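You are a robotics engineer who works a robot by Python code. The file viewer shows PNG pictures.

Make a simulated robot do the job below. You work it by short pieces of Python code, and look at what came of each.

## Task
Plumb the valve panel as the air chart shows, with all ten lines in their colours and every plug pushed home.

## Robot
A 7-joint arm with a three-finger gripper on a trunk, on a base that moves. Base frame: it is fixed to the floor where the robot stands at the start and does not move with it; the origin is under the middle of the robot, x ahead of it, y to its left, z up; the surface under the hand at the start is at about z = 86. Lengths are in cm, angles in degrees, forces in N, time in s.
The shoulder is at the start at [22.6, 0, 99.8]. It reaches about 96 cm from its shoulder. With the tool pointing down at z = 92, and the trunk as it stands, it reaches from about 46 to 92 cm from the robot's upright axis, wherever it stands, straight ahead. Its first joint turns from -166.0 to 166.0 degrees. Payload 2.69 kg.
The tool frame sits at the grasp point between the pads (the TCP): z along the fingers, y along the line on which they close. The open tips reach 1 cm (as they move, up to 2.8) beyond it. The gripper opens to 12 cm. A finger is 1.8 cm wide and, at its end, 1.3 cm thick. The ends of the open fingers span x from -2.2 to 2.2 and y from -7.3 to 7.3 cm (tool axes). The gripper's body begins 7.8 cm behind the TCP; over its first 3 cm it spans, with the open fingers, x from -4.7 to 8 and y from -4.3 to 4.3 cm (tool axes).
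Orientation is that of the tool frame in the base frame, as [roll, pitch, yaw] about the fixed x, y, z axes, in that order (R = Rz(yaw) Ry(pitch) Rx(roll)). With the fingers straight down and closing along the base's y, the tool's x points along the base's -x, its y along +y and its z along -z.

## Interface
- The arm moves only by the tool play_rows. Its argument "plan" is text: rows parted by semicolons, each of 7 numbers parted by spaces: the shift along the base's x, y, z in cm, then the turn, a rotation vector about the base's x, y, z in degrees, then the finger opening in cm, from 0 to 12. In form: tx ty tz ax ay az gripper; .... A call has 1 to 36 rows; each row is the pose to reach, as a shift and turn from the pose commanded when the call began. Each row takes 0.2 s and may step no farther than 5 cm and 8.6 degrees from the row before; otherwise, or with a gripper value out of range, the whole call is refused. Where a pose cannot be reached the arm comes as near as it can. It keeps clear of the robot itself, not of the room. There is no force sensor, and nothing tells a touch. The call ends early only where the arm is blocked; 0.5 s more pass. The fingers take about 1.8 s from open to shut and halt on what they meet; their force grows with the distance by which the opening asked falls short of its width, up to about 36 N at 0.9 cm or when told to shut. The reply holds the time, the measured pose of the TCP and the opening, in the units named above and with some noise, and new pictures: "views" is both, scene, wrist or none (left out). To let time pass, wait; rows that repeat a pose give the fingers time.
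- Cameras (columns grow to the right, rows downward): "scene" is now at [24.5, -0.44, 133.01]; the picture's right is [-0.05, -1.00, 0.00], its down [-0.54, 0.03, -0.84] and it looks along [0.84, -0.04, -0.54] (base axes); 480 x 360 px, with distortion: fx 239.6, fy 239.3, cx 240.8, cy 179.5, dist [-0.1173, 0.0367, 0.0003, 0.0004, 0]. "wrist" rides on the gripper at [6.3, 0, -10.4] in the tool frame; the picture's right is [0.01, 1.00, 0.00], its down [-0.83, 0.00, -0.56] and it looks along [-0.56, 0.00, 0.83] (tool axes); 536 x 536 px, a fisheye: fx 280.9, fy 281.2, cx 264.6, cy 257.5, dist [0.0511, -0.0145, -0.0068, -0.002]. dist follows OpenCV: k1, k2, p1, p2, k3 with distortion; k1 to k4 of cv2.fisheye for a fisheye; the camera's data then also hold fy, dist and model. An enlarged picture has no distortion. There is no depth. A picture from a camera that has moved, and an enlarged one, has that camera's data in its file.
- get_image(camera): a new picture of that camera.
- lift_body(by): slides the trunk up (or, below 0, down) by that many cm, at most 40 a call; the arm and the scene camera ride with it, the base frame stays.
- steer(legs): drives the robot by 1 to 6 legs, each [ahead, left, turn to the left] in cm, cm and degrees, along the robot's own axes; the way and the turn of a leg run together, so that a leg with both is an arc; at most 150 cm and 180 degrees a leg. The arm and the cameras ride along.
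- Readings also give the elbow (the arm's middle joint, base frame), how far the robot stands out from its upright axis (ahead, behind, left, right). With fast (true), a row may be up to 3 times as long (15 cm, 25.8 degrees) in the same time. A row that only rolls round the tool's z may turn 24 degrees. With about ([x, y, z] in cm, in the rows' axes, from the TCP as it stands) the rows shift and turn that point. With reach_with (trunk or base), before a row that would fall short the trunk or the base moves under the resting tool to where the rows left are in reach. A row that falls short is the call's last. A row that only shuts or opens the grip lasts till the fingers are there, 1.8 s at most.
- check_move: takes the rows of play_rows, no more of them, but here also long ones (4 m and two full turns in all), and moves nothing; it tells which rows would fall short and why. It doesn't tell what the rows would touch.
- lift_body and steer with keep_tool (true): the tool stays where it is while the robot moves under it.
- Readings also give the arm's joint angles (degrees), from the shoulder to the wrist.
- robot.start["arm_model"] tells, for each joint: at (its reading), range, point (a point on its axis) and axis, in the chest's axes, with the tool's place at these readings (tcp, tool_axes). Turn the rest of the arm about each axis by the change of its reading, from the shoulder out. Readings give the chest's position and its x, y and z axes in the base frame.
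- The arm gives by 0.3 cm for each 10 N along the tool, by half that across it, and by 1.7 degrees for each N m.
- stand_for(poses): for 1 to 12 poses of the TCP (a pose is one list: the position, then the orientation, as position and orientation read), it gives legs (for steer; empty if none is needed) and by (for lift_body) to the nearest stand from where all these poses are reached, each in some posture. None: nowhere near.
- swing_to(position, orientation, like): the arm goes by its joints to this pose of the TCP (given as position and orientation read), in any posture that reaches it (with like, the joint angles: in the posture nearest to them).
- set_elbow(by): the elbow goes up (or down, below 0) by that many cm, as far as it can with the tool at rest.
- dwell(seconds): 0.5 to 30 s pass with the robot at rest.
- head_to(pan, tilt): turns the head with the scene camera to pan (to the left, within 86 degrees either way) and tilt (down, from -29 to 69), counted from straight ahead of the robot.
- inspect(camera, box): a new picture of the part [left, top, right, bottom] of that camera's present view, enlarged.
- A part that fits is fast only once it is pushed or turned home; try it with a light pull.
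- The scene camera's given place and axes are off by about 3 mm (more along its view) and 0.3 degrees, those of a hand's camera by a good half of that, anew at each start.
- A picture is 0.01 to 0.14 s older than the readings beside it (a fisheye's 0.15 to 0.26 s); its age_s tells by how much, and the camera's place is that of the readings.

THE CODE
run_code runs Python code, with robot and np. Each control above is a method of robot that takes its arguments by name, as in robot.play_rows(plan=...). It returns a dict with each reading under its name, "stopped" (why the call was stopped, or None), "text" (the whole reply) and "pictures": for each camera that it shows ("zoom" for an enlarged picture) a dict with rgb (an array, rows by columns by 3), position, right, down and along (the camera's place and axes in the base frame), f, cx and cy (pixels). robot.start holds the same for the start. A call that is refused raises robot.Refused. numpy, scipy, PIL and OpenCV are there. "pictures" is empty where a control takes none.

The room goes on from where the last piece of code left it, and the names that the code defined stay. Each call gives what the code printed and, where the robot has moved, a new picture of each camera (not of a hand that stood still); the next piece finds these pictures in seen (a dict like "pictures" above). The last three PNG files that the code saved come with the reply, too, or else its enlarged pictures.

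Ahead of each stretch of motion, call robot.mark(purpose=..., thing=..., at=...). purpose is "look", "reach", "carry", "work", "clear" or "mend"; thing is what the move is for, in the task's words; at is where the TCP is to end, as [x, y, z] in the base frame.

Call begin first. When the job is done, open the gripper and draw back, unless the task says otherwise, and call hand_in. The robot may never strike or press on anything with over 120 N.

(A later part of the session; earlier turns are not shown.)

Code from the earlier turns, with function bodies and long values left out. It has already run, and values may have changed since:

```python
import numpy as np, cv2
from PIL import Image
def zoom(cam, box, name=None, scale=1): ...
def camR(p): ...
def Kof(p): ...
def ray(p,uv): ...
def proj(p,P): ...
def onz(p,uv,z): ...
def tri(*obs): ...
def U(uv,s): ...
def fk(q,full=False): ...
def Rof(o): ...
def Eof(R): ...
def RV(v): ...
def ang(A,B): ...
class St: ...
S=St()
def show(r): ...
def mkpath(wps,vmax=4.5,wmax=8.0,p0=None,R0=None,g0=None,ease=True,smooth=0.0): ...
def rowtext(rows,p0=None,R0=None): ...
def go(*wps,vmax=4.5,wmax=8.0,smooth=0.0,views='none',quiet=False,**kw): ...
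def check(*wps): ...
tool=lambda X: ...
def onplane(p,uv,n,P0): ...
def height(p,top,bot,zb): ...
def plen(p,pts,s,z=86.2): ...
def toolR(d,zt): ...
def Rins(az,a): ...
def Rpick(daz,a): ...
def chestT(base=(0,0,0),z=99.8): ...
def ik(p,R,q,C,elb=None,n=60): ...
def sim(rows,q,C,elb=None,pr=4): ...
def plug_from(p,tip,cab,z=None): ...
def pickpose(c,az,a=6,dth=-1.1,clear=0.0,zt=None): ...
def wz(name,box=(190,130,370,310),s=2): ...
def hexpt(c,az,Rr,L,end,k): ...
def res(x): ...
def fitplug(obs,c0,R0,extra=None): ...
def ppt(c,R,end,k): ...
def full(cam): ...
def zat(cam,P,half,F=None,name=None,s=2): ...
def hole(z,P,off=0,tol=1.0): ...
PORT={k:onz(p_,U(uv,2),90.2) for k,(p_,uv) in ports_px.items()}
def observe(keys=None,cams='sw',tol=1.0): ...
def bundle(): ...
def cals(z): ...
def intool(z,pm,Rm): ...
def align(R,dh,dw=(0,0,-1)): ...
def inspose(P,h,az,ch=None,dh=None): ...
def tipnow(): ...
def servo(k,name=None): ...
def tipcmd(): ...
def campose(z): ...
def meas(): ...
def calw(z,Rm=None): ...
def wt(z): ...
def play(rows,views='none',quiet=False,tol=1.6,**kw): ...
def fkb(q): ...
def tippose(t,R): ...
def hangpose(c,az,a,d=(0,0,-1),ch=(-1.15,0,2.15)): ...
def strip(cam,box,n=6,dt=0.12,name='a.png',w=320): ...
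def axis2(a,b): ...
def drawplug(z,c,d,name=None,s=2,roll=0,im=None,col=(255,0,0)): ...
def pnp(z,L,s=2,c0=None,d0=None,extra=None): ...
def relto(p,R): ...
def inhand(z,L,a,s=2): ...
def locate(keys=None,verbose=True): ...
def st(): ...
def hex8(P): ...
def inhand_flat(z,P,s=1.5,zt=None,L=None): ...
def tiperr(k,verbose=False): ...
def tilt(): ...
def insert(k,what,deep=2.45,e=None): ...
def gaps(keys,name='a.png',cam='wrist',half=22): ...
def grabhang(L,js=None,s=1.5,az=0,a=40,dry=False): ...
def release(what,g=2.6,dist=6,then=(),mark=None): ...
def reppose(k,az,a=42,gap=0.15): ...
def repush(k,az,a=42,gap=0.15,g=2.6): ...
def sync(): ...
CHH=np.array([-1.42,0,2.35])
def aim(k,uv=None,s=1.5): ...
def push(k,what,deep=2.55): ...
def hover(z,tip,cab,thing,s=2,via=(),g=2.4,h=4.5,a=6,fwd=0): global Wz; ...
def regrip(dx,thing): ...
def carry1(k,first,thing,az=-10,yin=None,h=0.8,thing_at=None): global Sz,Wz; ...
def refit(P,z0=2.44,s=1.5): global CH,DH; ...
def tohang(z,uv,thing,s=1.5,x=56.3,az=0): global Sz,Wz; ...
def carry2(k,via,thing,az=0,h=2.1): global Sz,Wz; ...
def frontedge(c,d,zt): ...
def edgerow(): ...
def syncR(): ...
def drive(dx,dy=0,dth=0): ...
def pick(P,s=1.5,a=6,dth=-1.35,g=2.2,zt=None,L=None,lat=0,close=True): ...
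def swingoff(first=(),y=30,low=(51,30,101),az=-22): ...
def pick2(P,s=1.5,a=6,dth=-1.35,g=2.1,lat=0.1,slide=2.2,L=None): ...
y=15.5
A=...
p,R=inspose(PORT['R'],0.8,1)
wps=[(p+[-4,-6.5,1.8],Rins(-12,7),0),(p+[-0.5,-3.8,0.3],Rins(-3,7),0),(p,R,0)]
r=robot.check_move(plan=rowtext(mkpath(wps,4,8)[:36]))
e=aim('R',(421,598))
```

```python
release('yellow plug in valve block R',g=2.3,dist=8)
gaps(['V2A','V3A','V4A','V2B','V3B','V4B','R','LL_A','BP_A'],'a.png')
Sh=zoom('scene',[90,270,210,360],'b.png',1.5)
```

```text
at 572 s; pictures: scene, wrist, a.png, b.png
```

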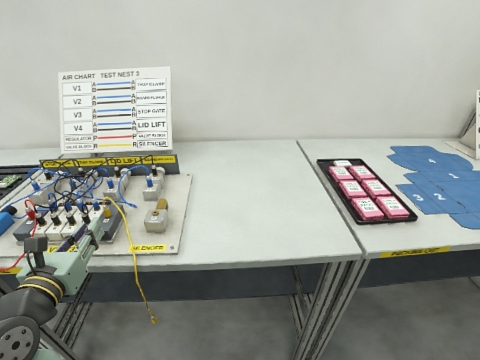

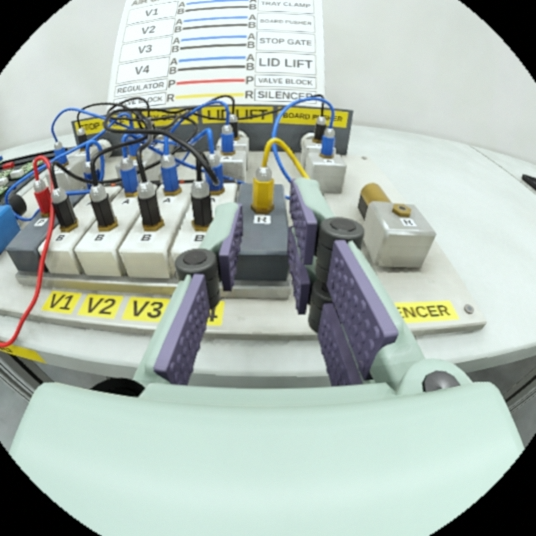

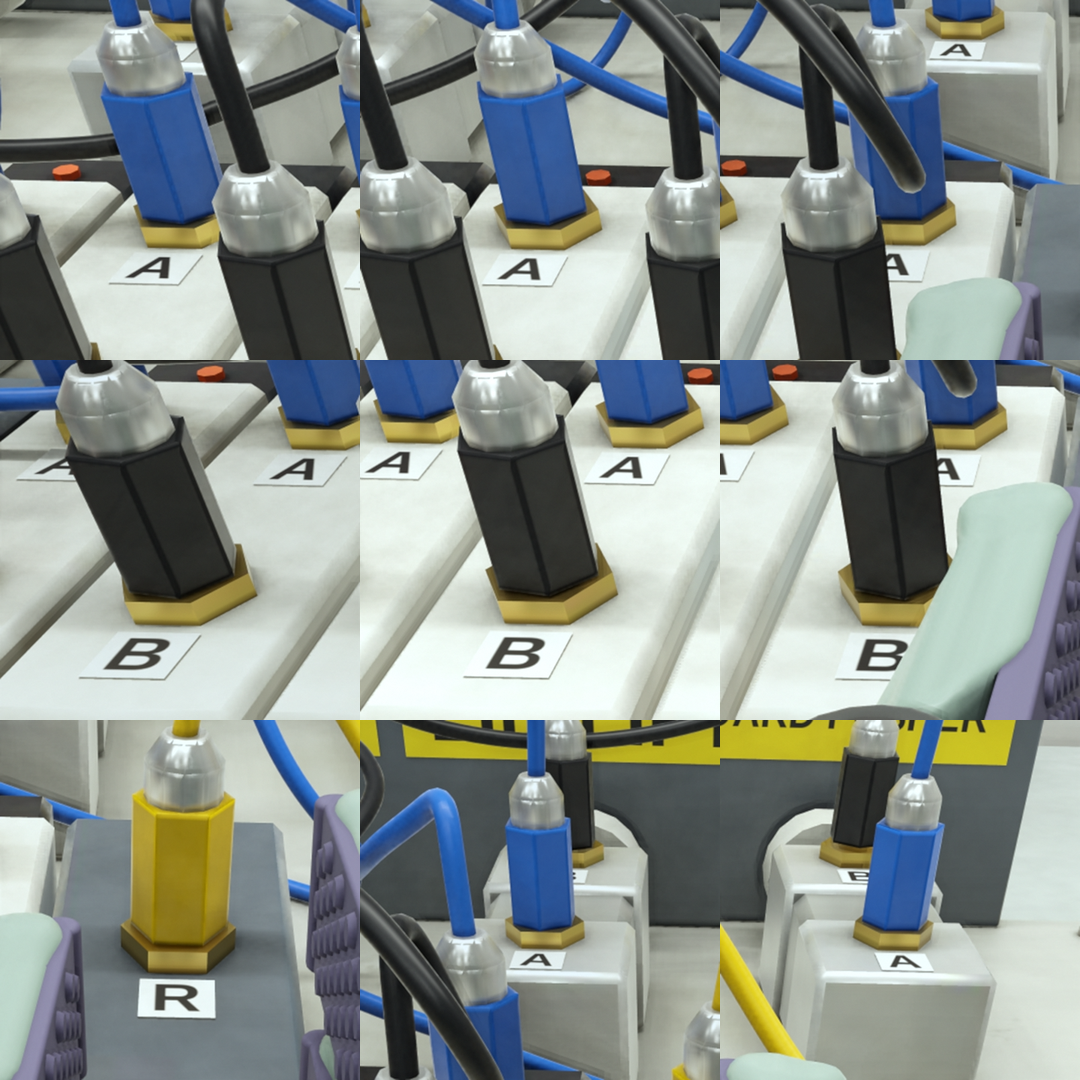

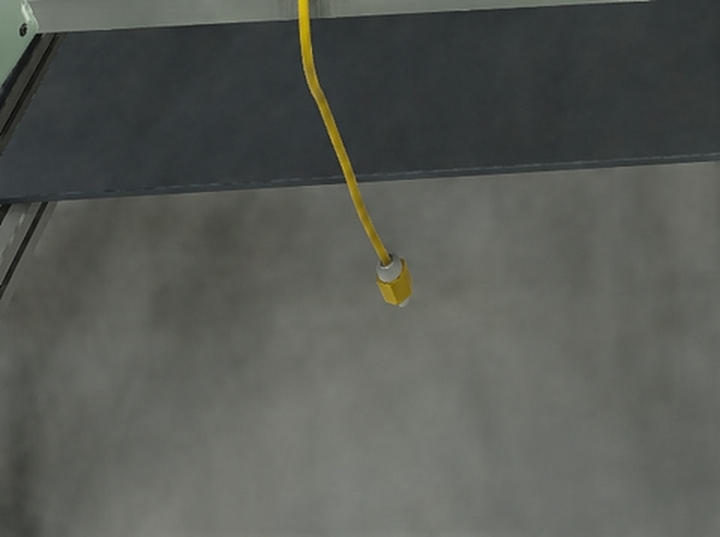

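```python
c=onplane(cals(Sh),U((395,283),1.5),np.array([1.,0,0]),np.array([55.8,0,0])); print('guess',c)
ph,Rh_=hangpose(c,-8,40,ch=CHH); pre=ph-Rh_[:,2]*6
wps=[((49,23,94),Rins(-12,14),3.5),((45,20,78),Rins(-12,32),4.5),(pre,Rh_,4.5)]
r=robot.check_move(plan=rowtext(mkpath(wps,9,16)[:36])); print(r['text'][:300])
if 'every row' in r['text']:
    robot.mark(purpose='reach',thing='yellow line, hanging plug',at=ph.round(1).tolist())
    go(*wps,smooth=0.8)
    Wz=wz('a.png',(205,135,325,255),1.5); Sz=zat('scene',c,40,None,'b.png',1.5)
```

```text
guess [55.8  15.51 61.02]
every row is in reach
t 574.6 pos [50.39, 16.36, 67.48] ori [-179.9, -49.9, -8.3] gap 4.46 
 q [-80.7, -4.6, 16.5, 135.6, 131.9, 105.5, 48.7] elb [20.61, -8.0, 61.29] base [-3.23, -8.54, 0.3] chest [9.43, -8.28, 97.57] stop None
 err [0.02 0.08 0.01] 0.25
at 575 s; pictures: scene, wrist, a.png, b.png
```

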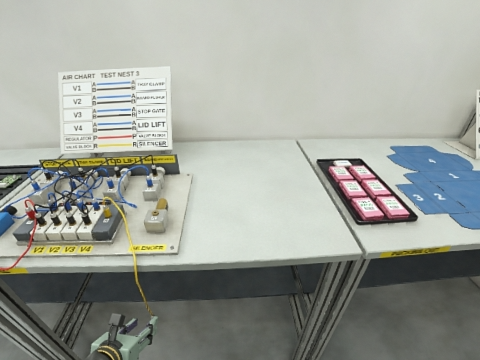

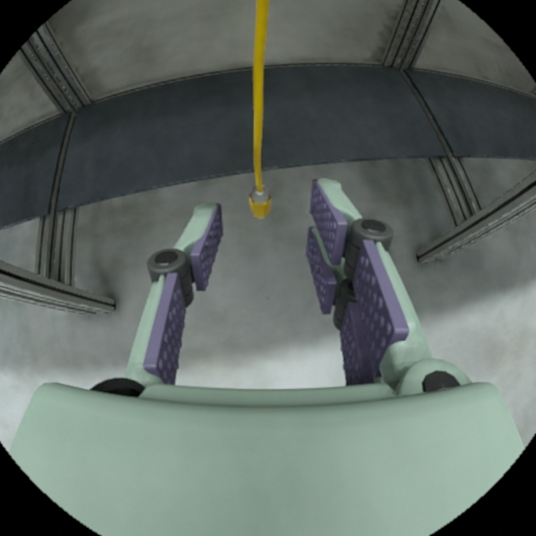

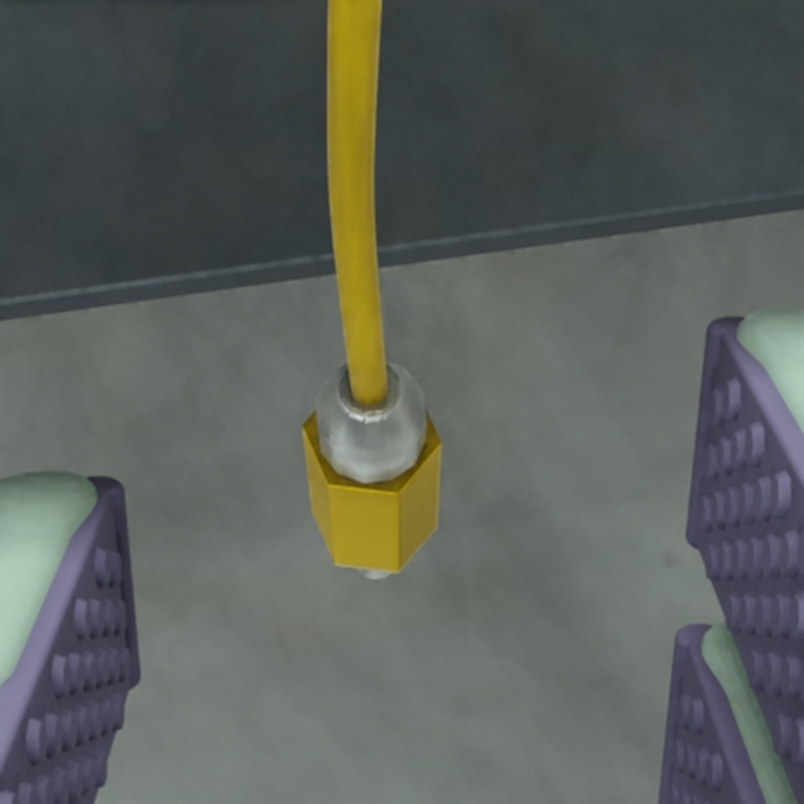

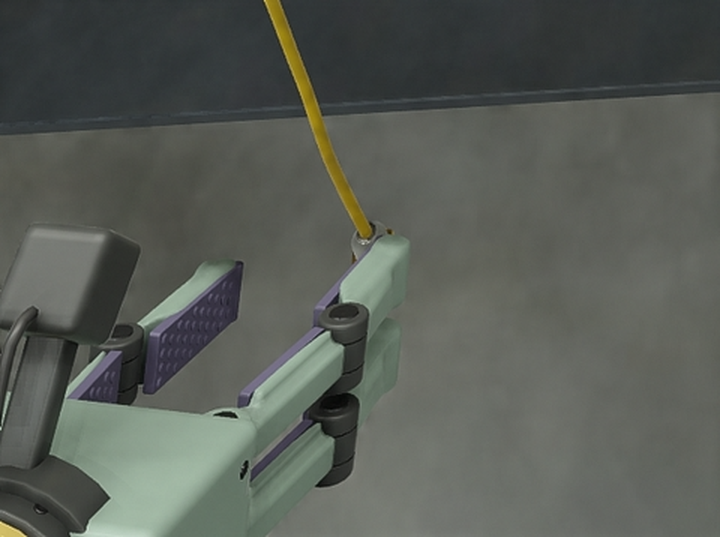

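```python
grabhang(hex8([(302,428),(328,485),(399,491),(442,442),(311,508),(335,565),(400,572),(437,526)])+[(-2.15,None,(369,389))],(367,233),az=-8)
```

```text
fit [56.47 16.05 59.8 ] axis [0.009, -0.005, -1.0] res 1.6 sd [0.08 0.01 0.16 0.28 0.39 0.55]
fit [56.51 16.04 59.73] axis [0.007, -0.005, -1.0] res 1.6 sd [0.07 0.01 0.14 0.28 0.37 0.55]
gap 1.6 [-76.2, -6.4, 19.4, 127.4, 137.3, 94.1, 51.5]
at 577 s; pictures: scene, wrist, a.png
```

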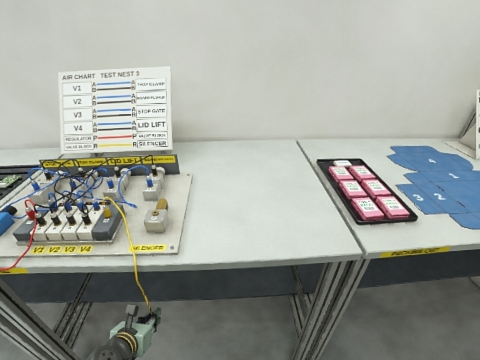

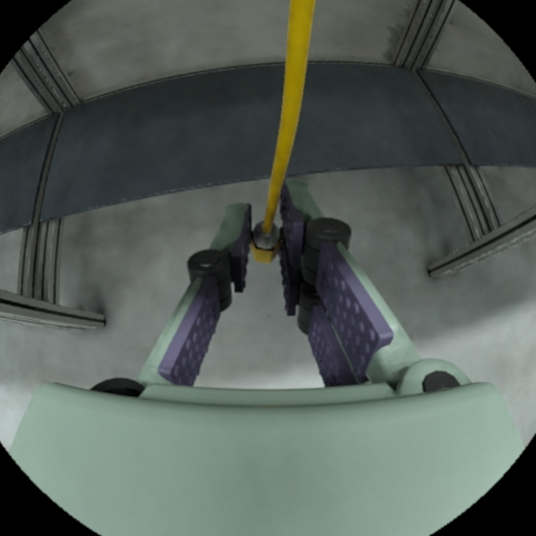

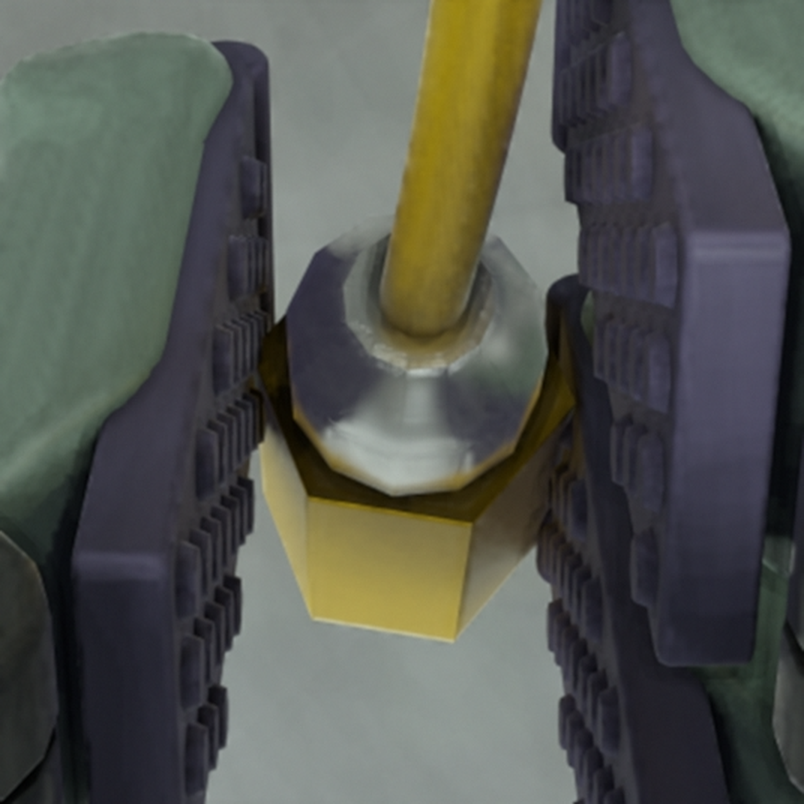

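```python
CH,DH=inhand(Wz,hex8([(256,362),(308,497),(472,523),(577,404),None,(312,618),(455,642),None])+[(-2.15,None,(421,291))],40,1.5)
p,R=inspose(PORT['SIL'],2.1,-8); R0=inspose(PORT['SIL'],2.1,-8)[1]
wps=[(S.p+[-5,2,8],R0,0),((48,23,88),R0,0),((52,23,105),R0,0),((62,17,106),R,0),(p+[0,0.3,3.5],R,0),(p,R,0)]
r=robot.check_move(plan=rowtext(mkpath(wps,9,16)[:36])); print(r['text'][:300])
if 'every row' in r['text']:
    robot.mark(purpose='carry',thing='yellow line to the silencer',at=(p-[0,0,3.4]).round(1).tolist())
    go(*wps,smooth=1.0,vmax=4.0)
    Wz=wz('a.png',(205,190,325,310),1.5); Sz=zoom('scene',[40,170,210,300],'b.png',2); print(proj(calw(Wz),PORT['SIL'])*1.5)
```

```text
fit [-1.41  0.02  2.35] axis [-0.775, -0.023, 0.631] res 5.4 sd [0.04 0.   0.05 0.3  0.21 0.18]
a 39.1 finger corner along plug 0.84 tip [-3.27 -0.03  3.87]
every row is in reach
t 581.2 pos [67.33, 12.1, 98.29] ori [178.1, -50.9, -6.4] gap 1.6 
 q [-83.9, 71.8, 50.0, 122.4, 103.8, 85.1, -19.3] elb [25.78, 26.04, 88.2] base [-3.23, -8.54, 0.3] chest [9.41, -8.18, 97.63] stop None
 err [-0.1   0.25 -0.04] 0.19
[404.8  509.14]
at 581 s; pictures: scene, wrist, a.png, b.png
```

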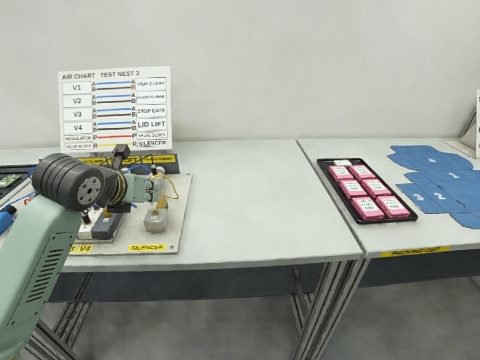

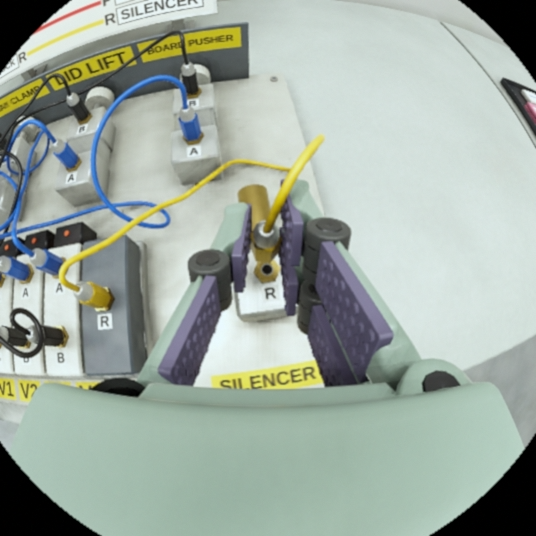

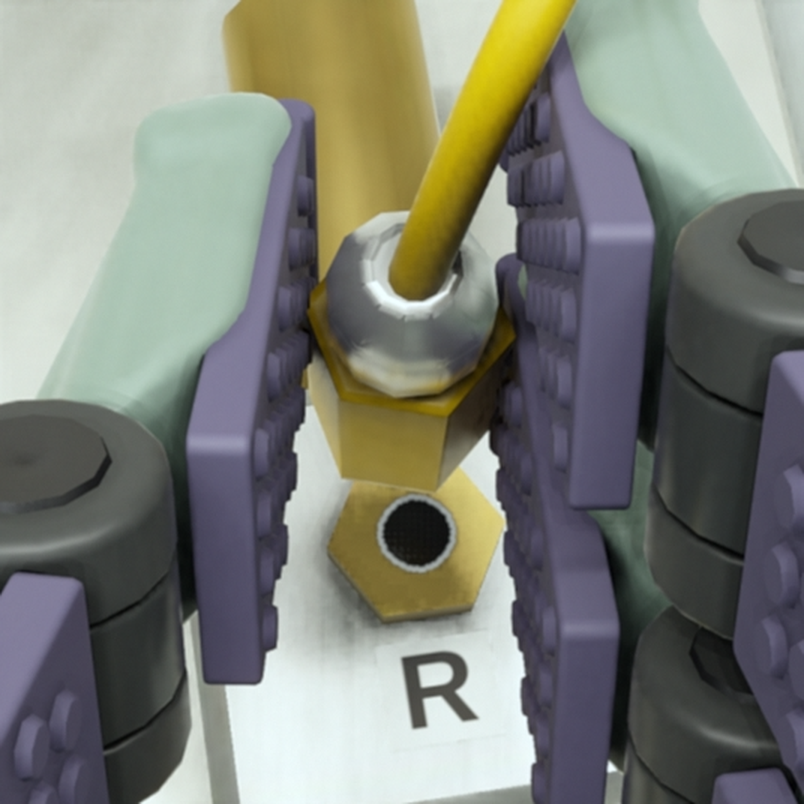

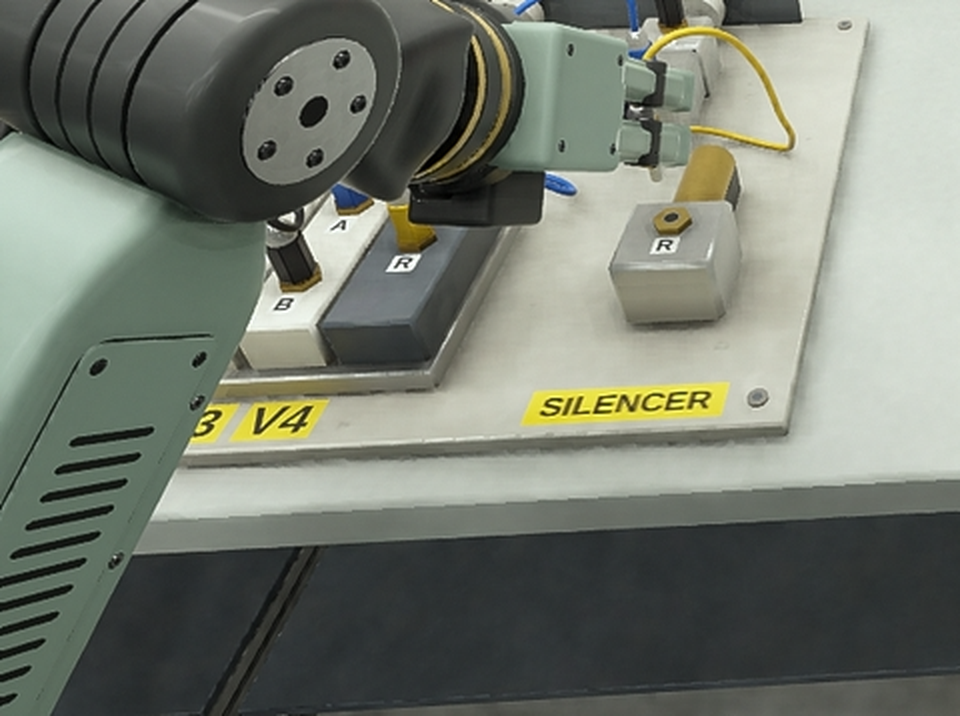

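```python
S.r=robot.dwell(seconds=0.5)
Wz=wz('a.png',(205,190,325,310),1.5)
e=aim('SIL'); print(e)
```

```text
shift [0.18 0.09 0.  ] {'SIL': 0.0}
own hole [-0. -0.  0.]
[0.13 0.22 2.21]
at 582 s; pictures: scene, wrist, a.png
```

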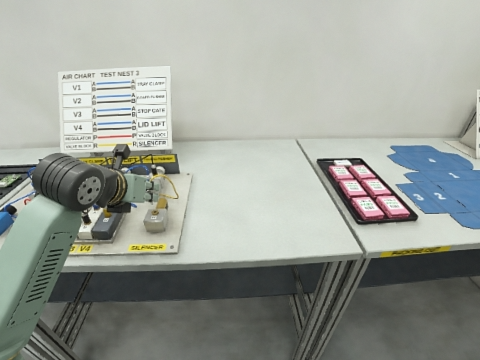

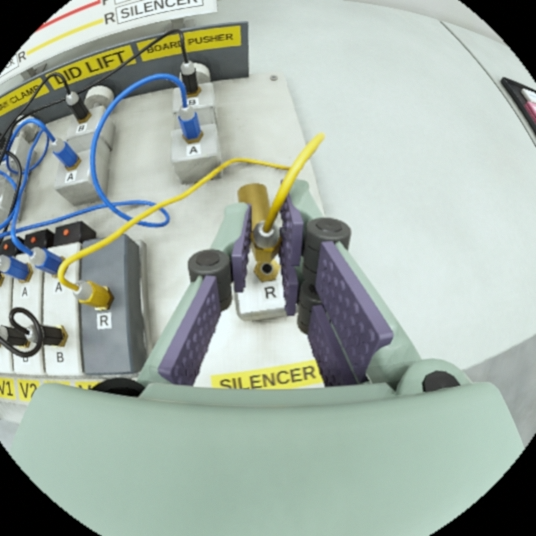

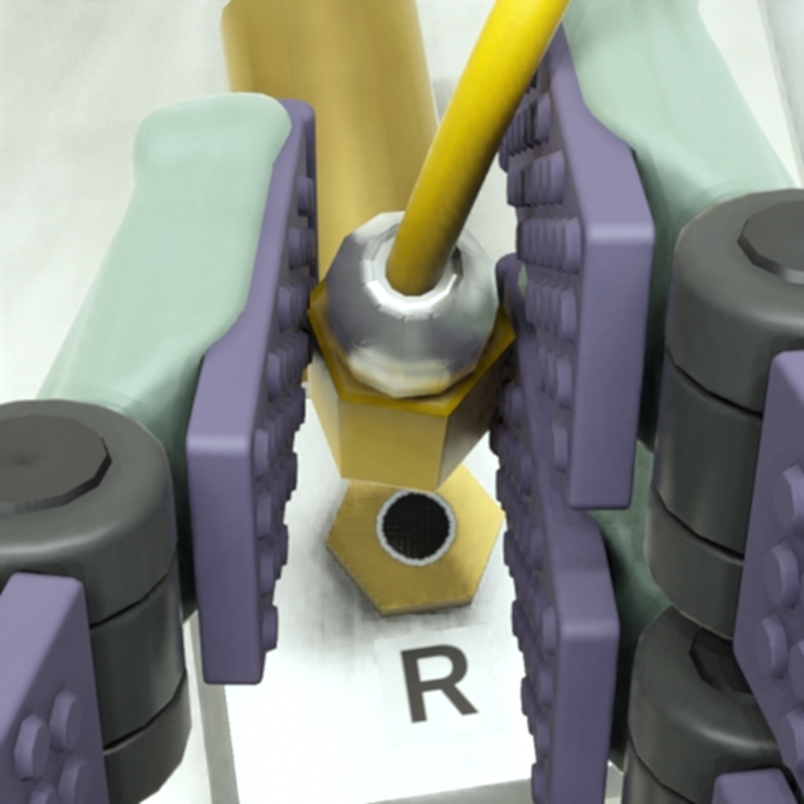

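```python
PORT['SIL']=tipnow()-e; PORT['SIL'][2]=91.25
ok=insert('SIL','yellow plug in the silencer',deep=2.65,e=e)
Sz=zat('scene',PORT['SIL'],40,None,'b.png',2)
```

```text
before [0.13 0.22 2.21]
entering [ 0.39  0.57 -0.44] load 4.0
NOT IN
at 584 s; pictures: scene, wrist, a.png, b.png
```

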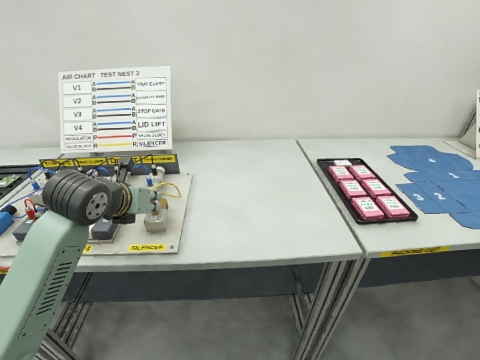

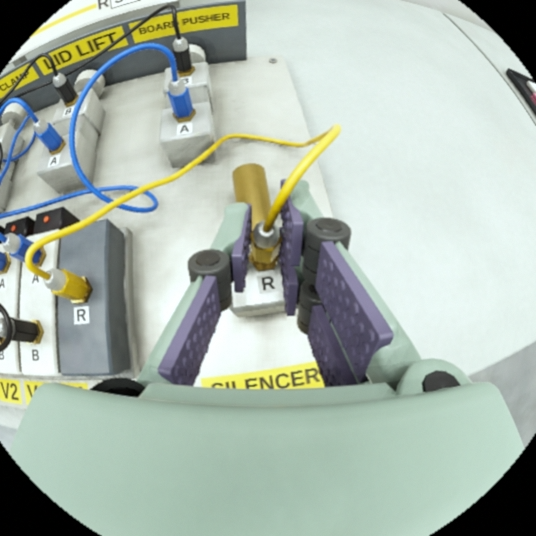

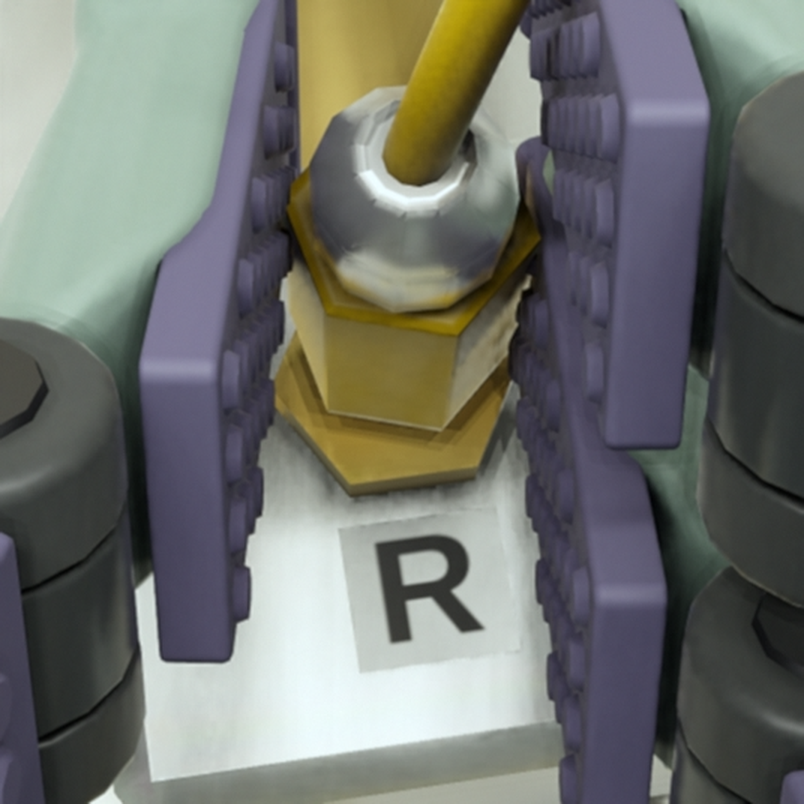

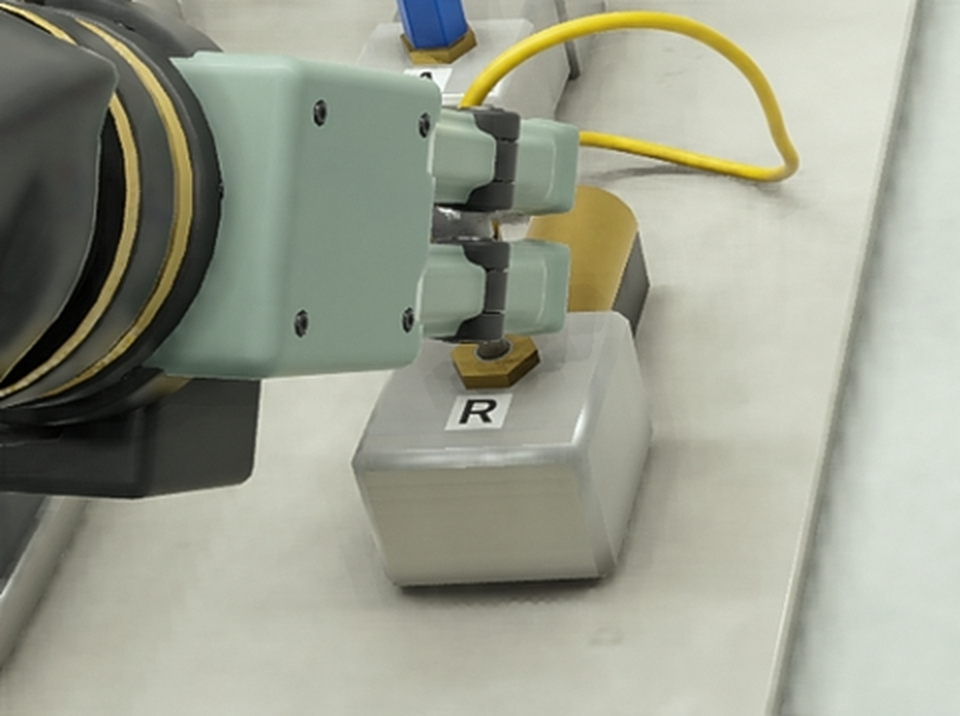

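```python
def tiperr(k,verbose=False): return tipnow()-PORT[k]
e=tiperr('SIL'); print(e,tilt())
if np.hypot(e[0],e[1])<0.25 and e[2]<-0.2:
    S.home[:2]-=0.5*e[:2]; S.t0=tilt()-4
    ok=push('SIL','yellow plug in the silencer',2.65)
Sz=zat('scene',PORT['SIL'],40,None,'b.png',2)
```

```text
[ 0.18  0.   -0.44] 4.015014874860431
pushed [ 0.04 -0.05 -1.44] load 19.2 give [-0.16  0.11  1.3 ]
pulled [ 0.04  0.05 -1.4 ] load -3.6 give [ 0.02 -0.01 -0.38] gap 1.59
HOLDS
at 586 s; pictures: scene, wrist, a.png, b.png
```

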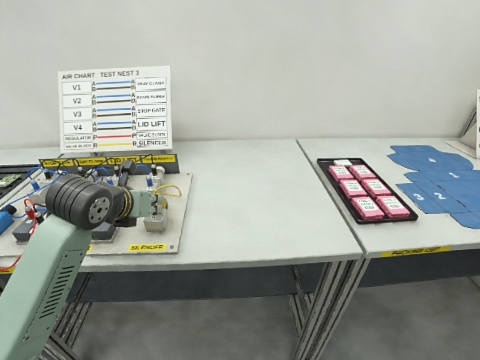

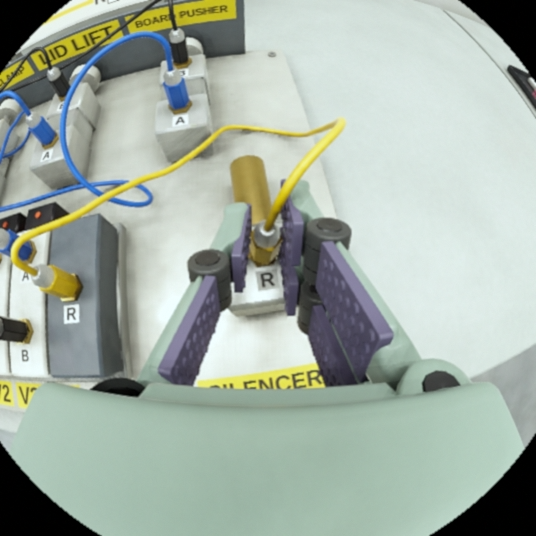

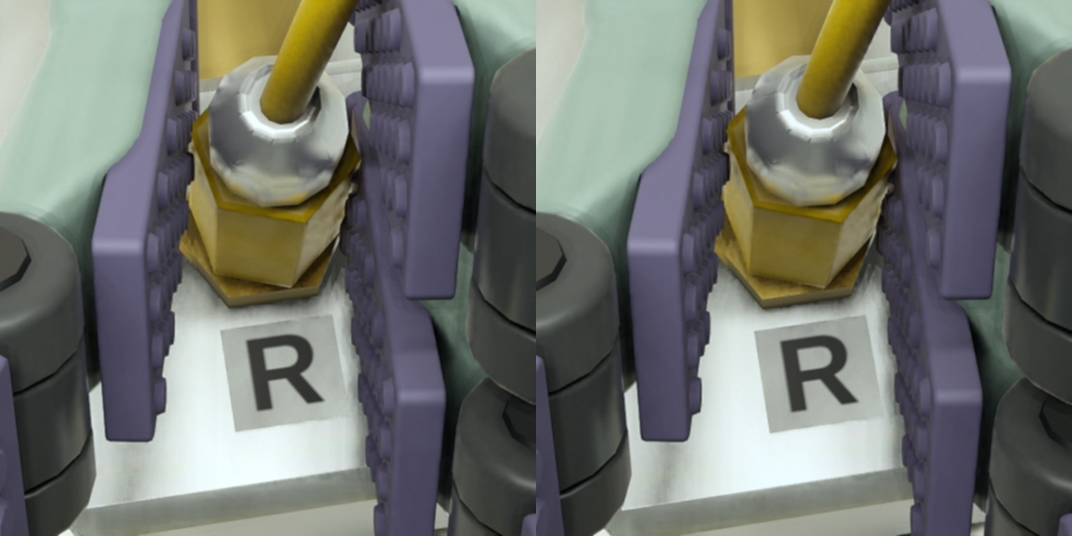

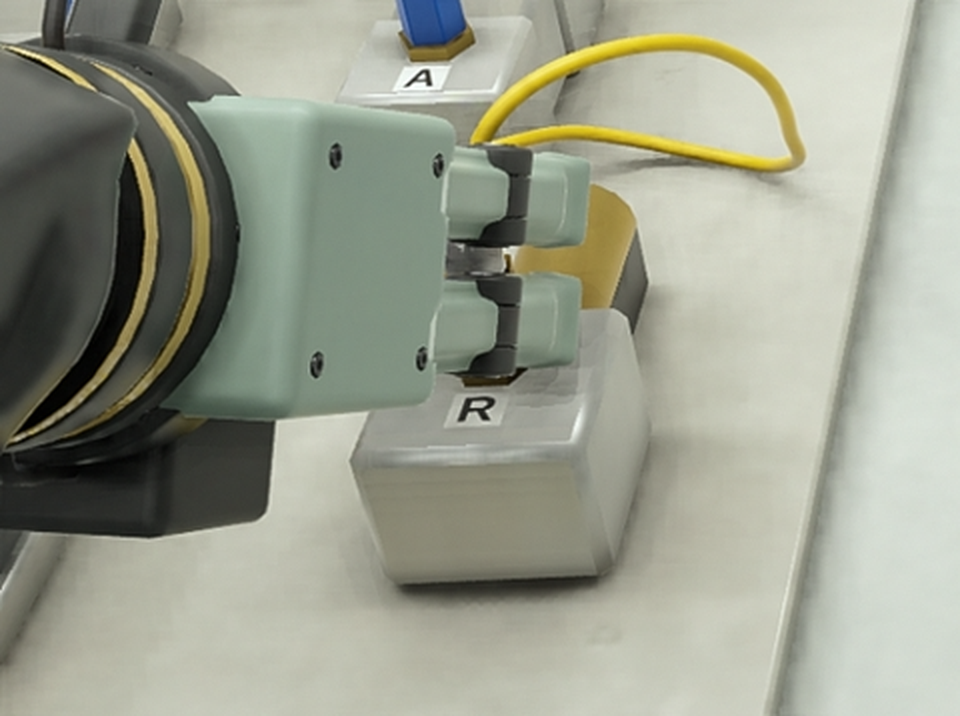

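```python
back=S.seat-S.R[:,2]*7+[0,0,0.4]
wps=[(back,S.R,2.6),((53,20,101),Rins(-10,26),5),((47,32,92),Rins(0,7),9)]
r=robot.check_move(plan=rowtext(mkpath(wps,9,16)[:36])); print(r['text'][:300])
if 'every row' in r['text']:
    robot.mark(purpose='clear',thing='yellow plug in the silencer',at=[47,32,92])
    play([(S.seat,S.R,0),(S.seat,S.R,2.6)],quiet=True)
    go(*wps,smooth=0.7,vmax=3.2); S.r=robot.dwell(seconds=1.0)
    gaps(['REG','P','V1A','V2A','V3A','V4A','V1B','V2B','V3B','V4B','R','SIL'],'a.png',half=14)
    gaps(['SG_A','SG_B','TC_A','TC_B','LL_A','LL_B','BP_A','BP_B'],'b.png',half=12)
    Sz=zoom('scene',[0,140,200,280],'c.png',2.6)
```

```text
every row is in reach
t 590.8 pos [46.99, 32.21, 92.09] ori [-178.0, -82.9, -2.3] gap 8.99 
 q [-114.5, 30.0, 35.7, 122.6, 90.5, 78.1, 31.1] elb [12.69, 11.7, 67.69] base [-3.23, -8.54, 0.3] chest [9.59, -8.21, 97.5] stop None
 err [-0.01  0.21  0.09] 0.41
at 592 s; pictures: scene, wrist, a.png, b.png, c.png
```

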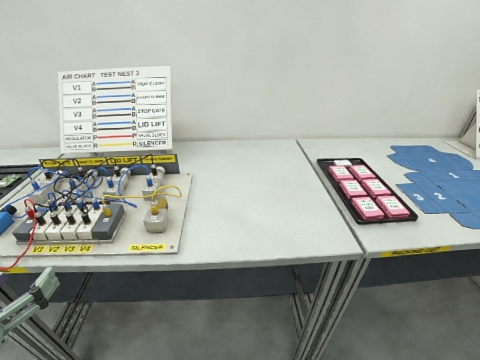

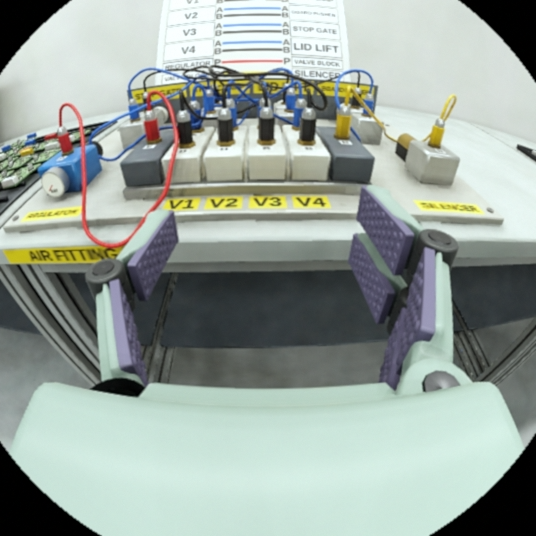

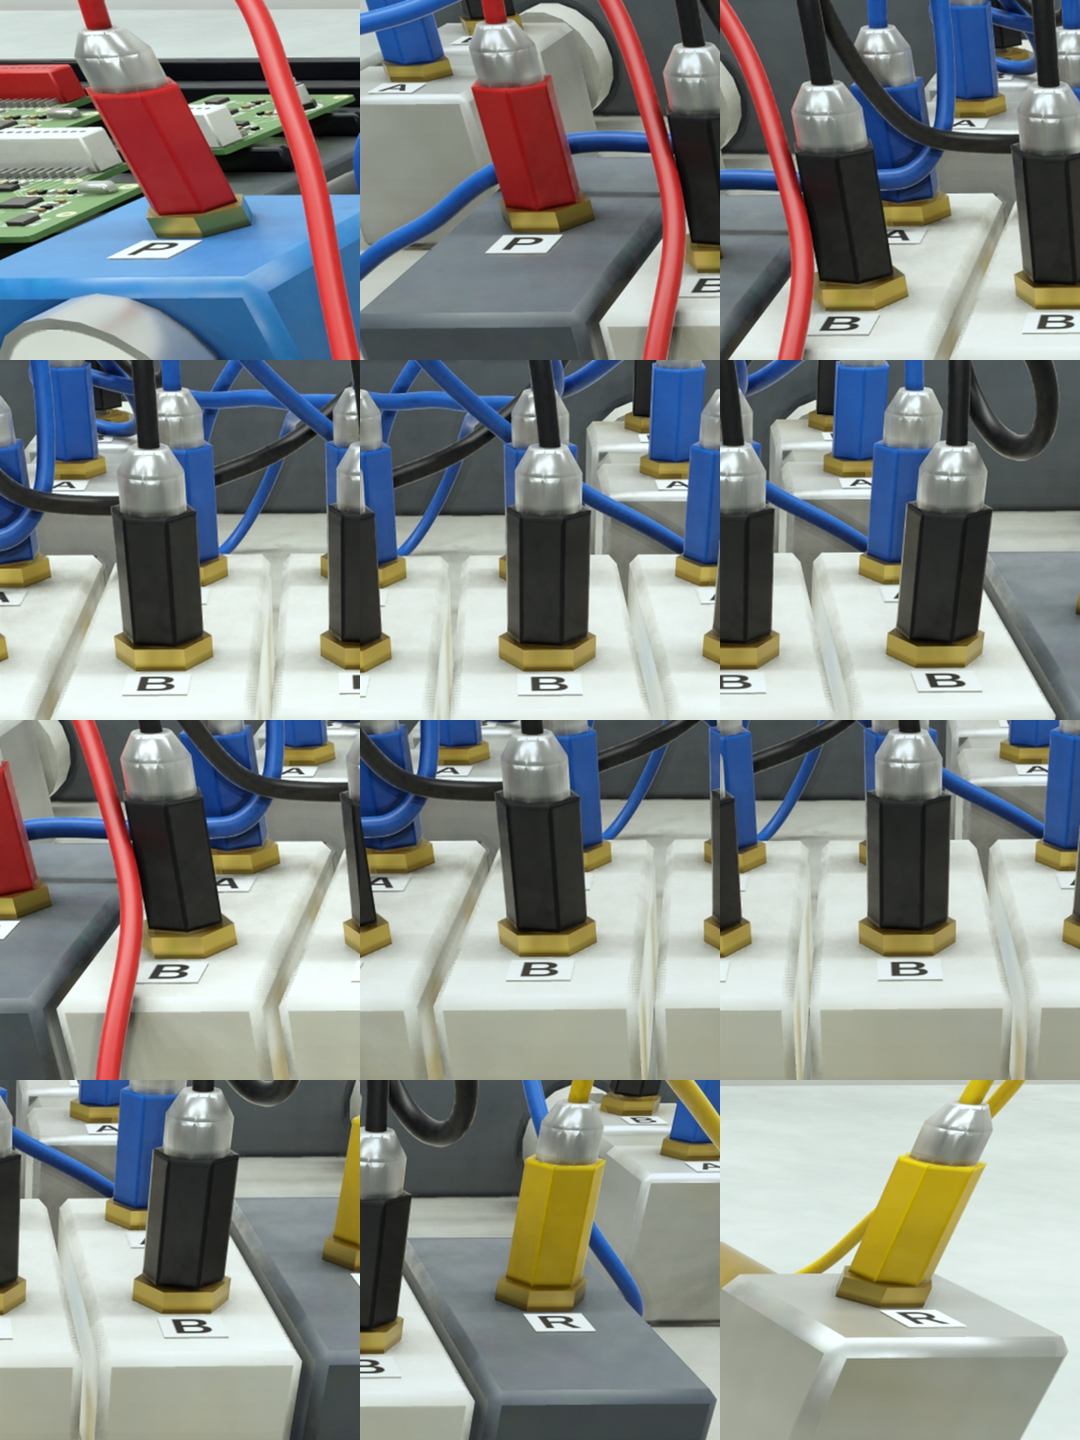

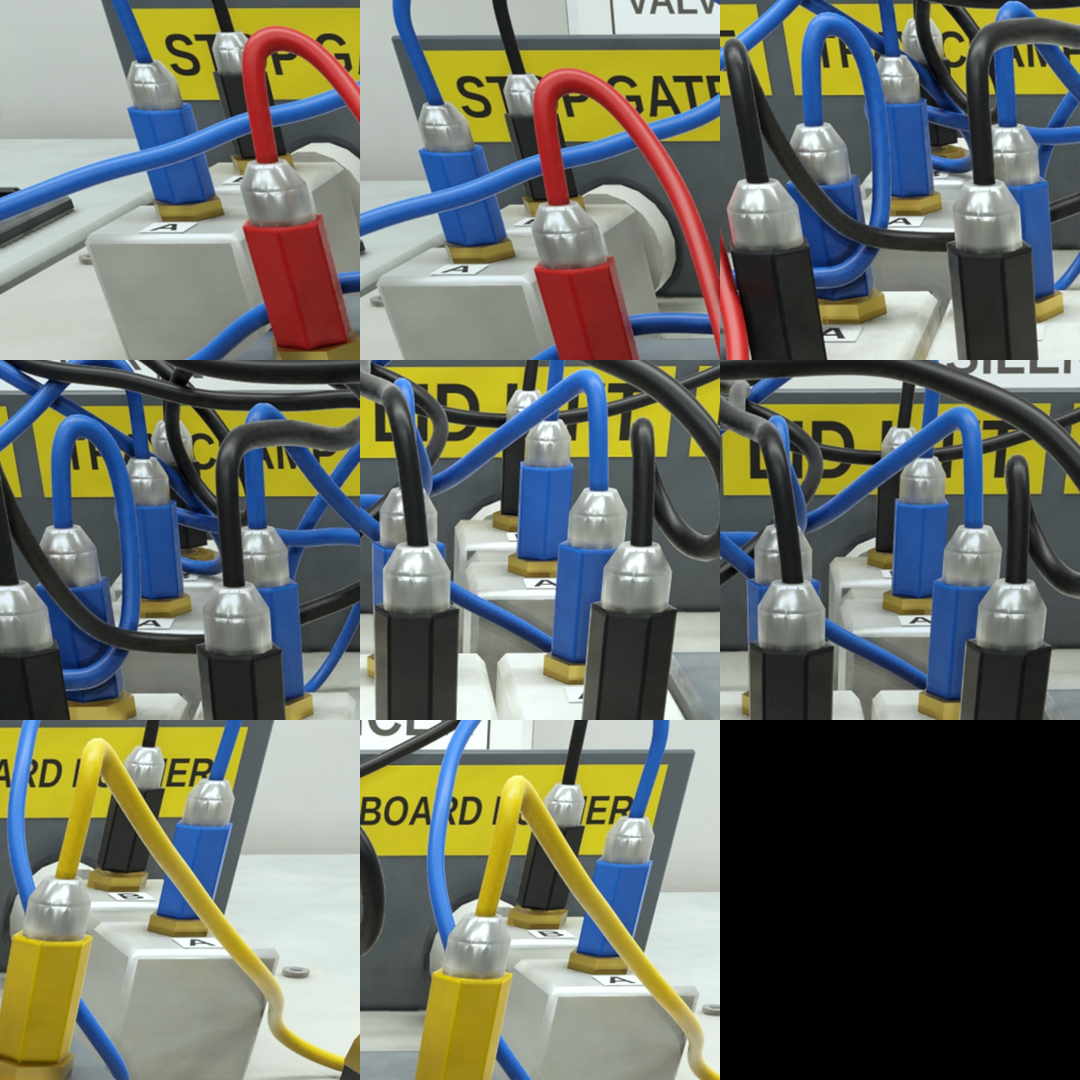

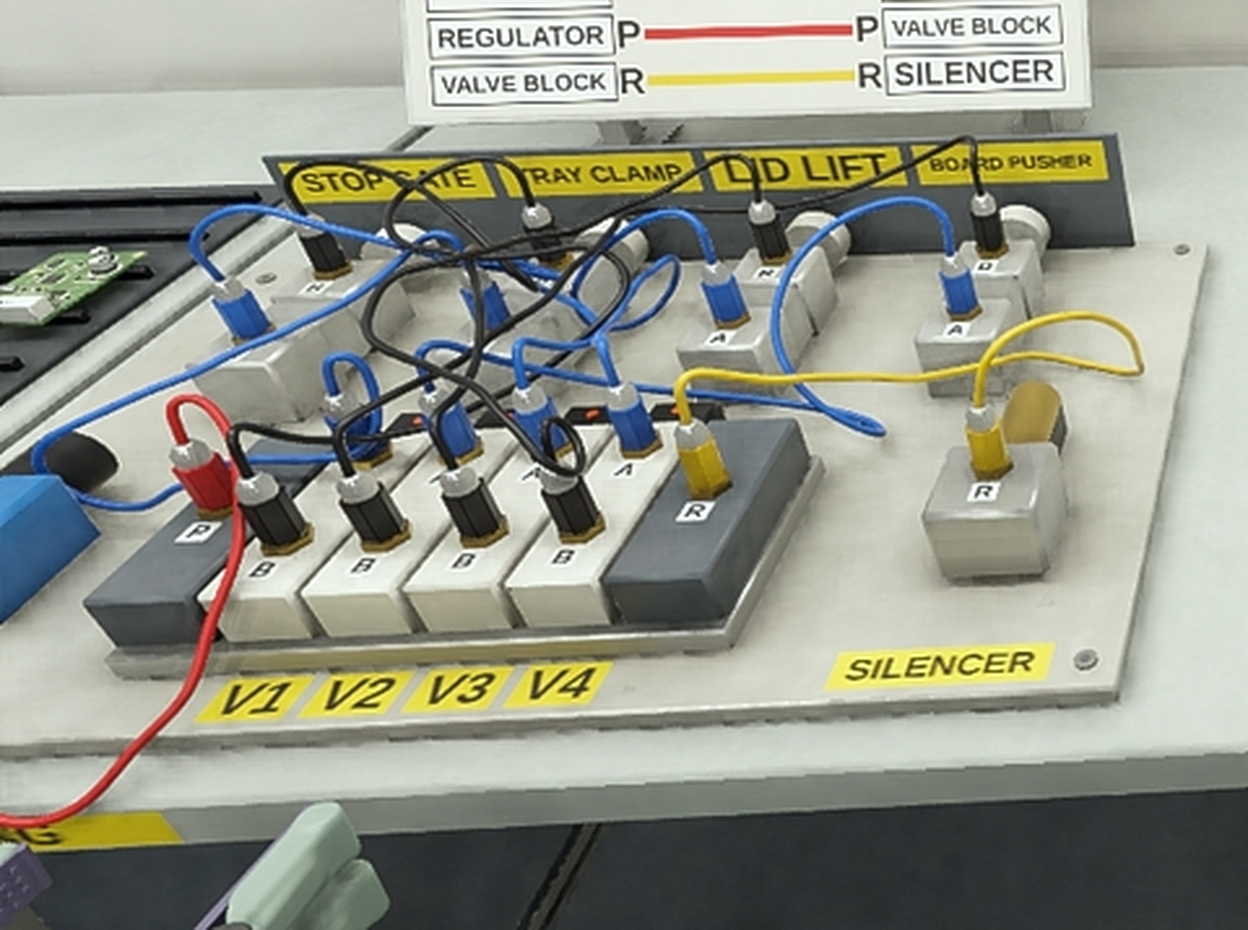

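```python
F=full('wrist'); ims=[]
for k in ['BP_B','LL_B','TC_B','SG_B','BP_A','SG_A']:
    z=calw(zat('wrist',PORT[k]+[0,0,0.5],12,F)); u,v=proj(z,PORT[k]+[0,0,0.6]).round().astype(int); u=np.clip(u,75,460); v=np.clip(v,75,460)
    ims.append(np.array(Image.fromarray(z['rgb'][v-75:v+75,u-75:u+75]).resize((450,450),Image.LANCZOS)))
Image.fromarray(np.vstack([np.hstack(ims[:3]),np.hstack(ims[3:])])).save('a.png')
gaps(['BP_B','LL_B','TC_B','SG_B','BP_A','SG_A'],'b.png','scene')
z=zoom('scene',[45,60,185,160],'c.png',2)
```

```text
at 592 s; pictures: a.png, b.png, c.png
```

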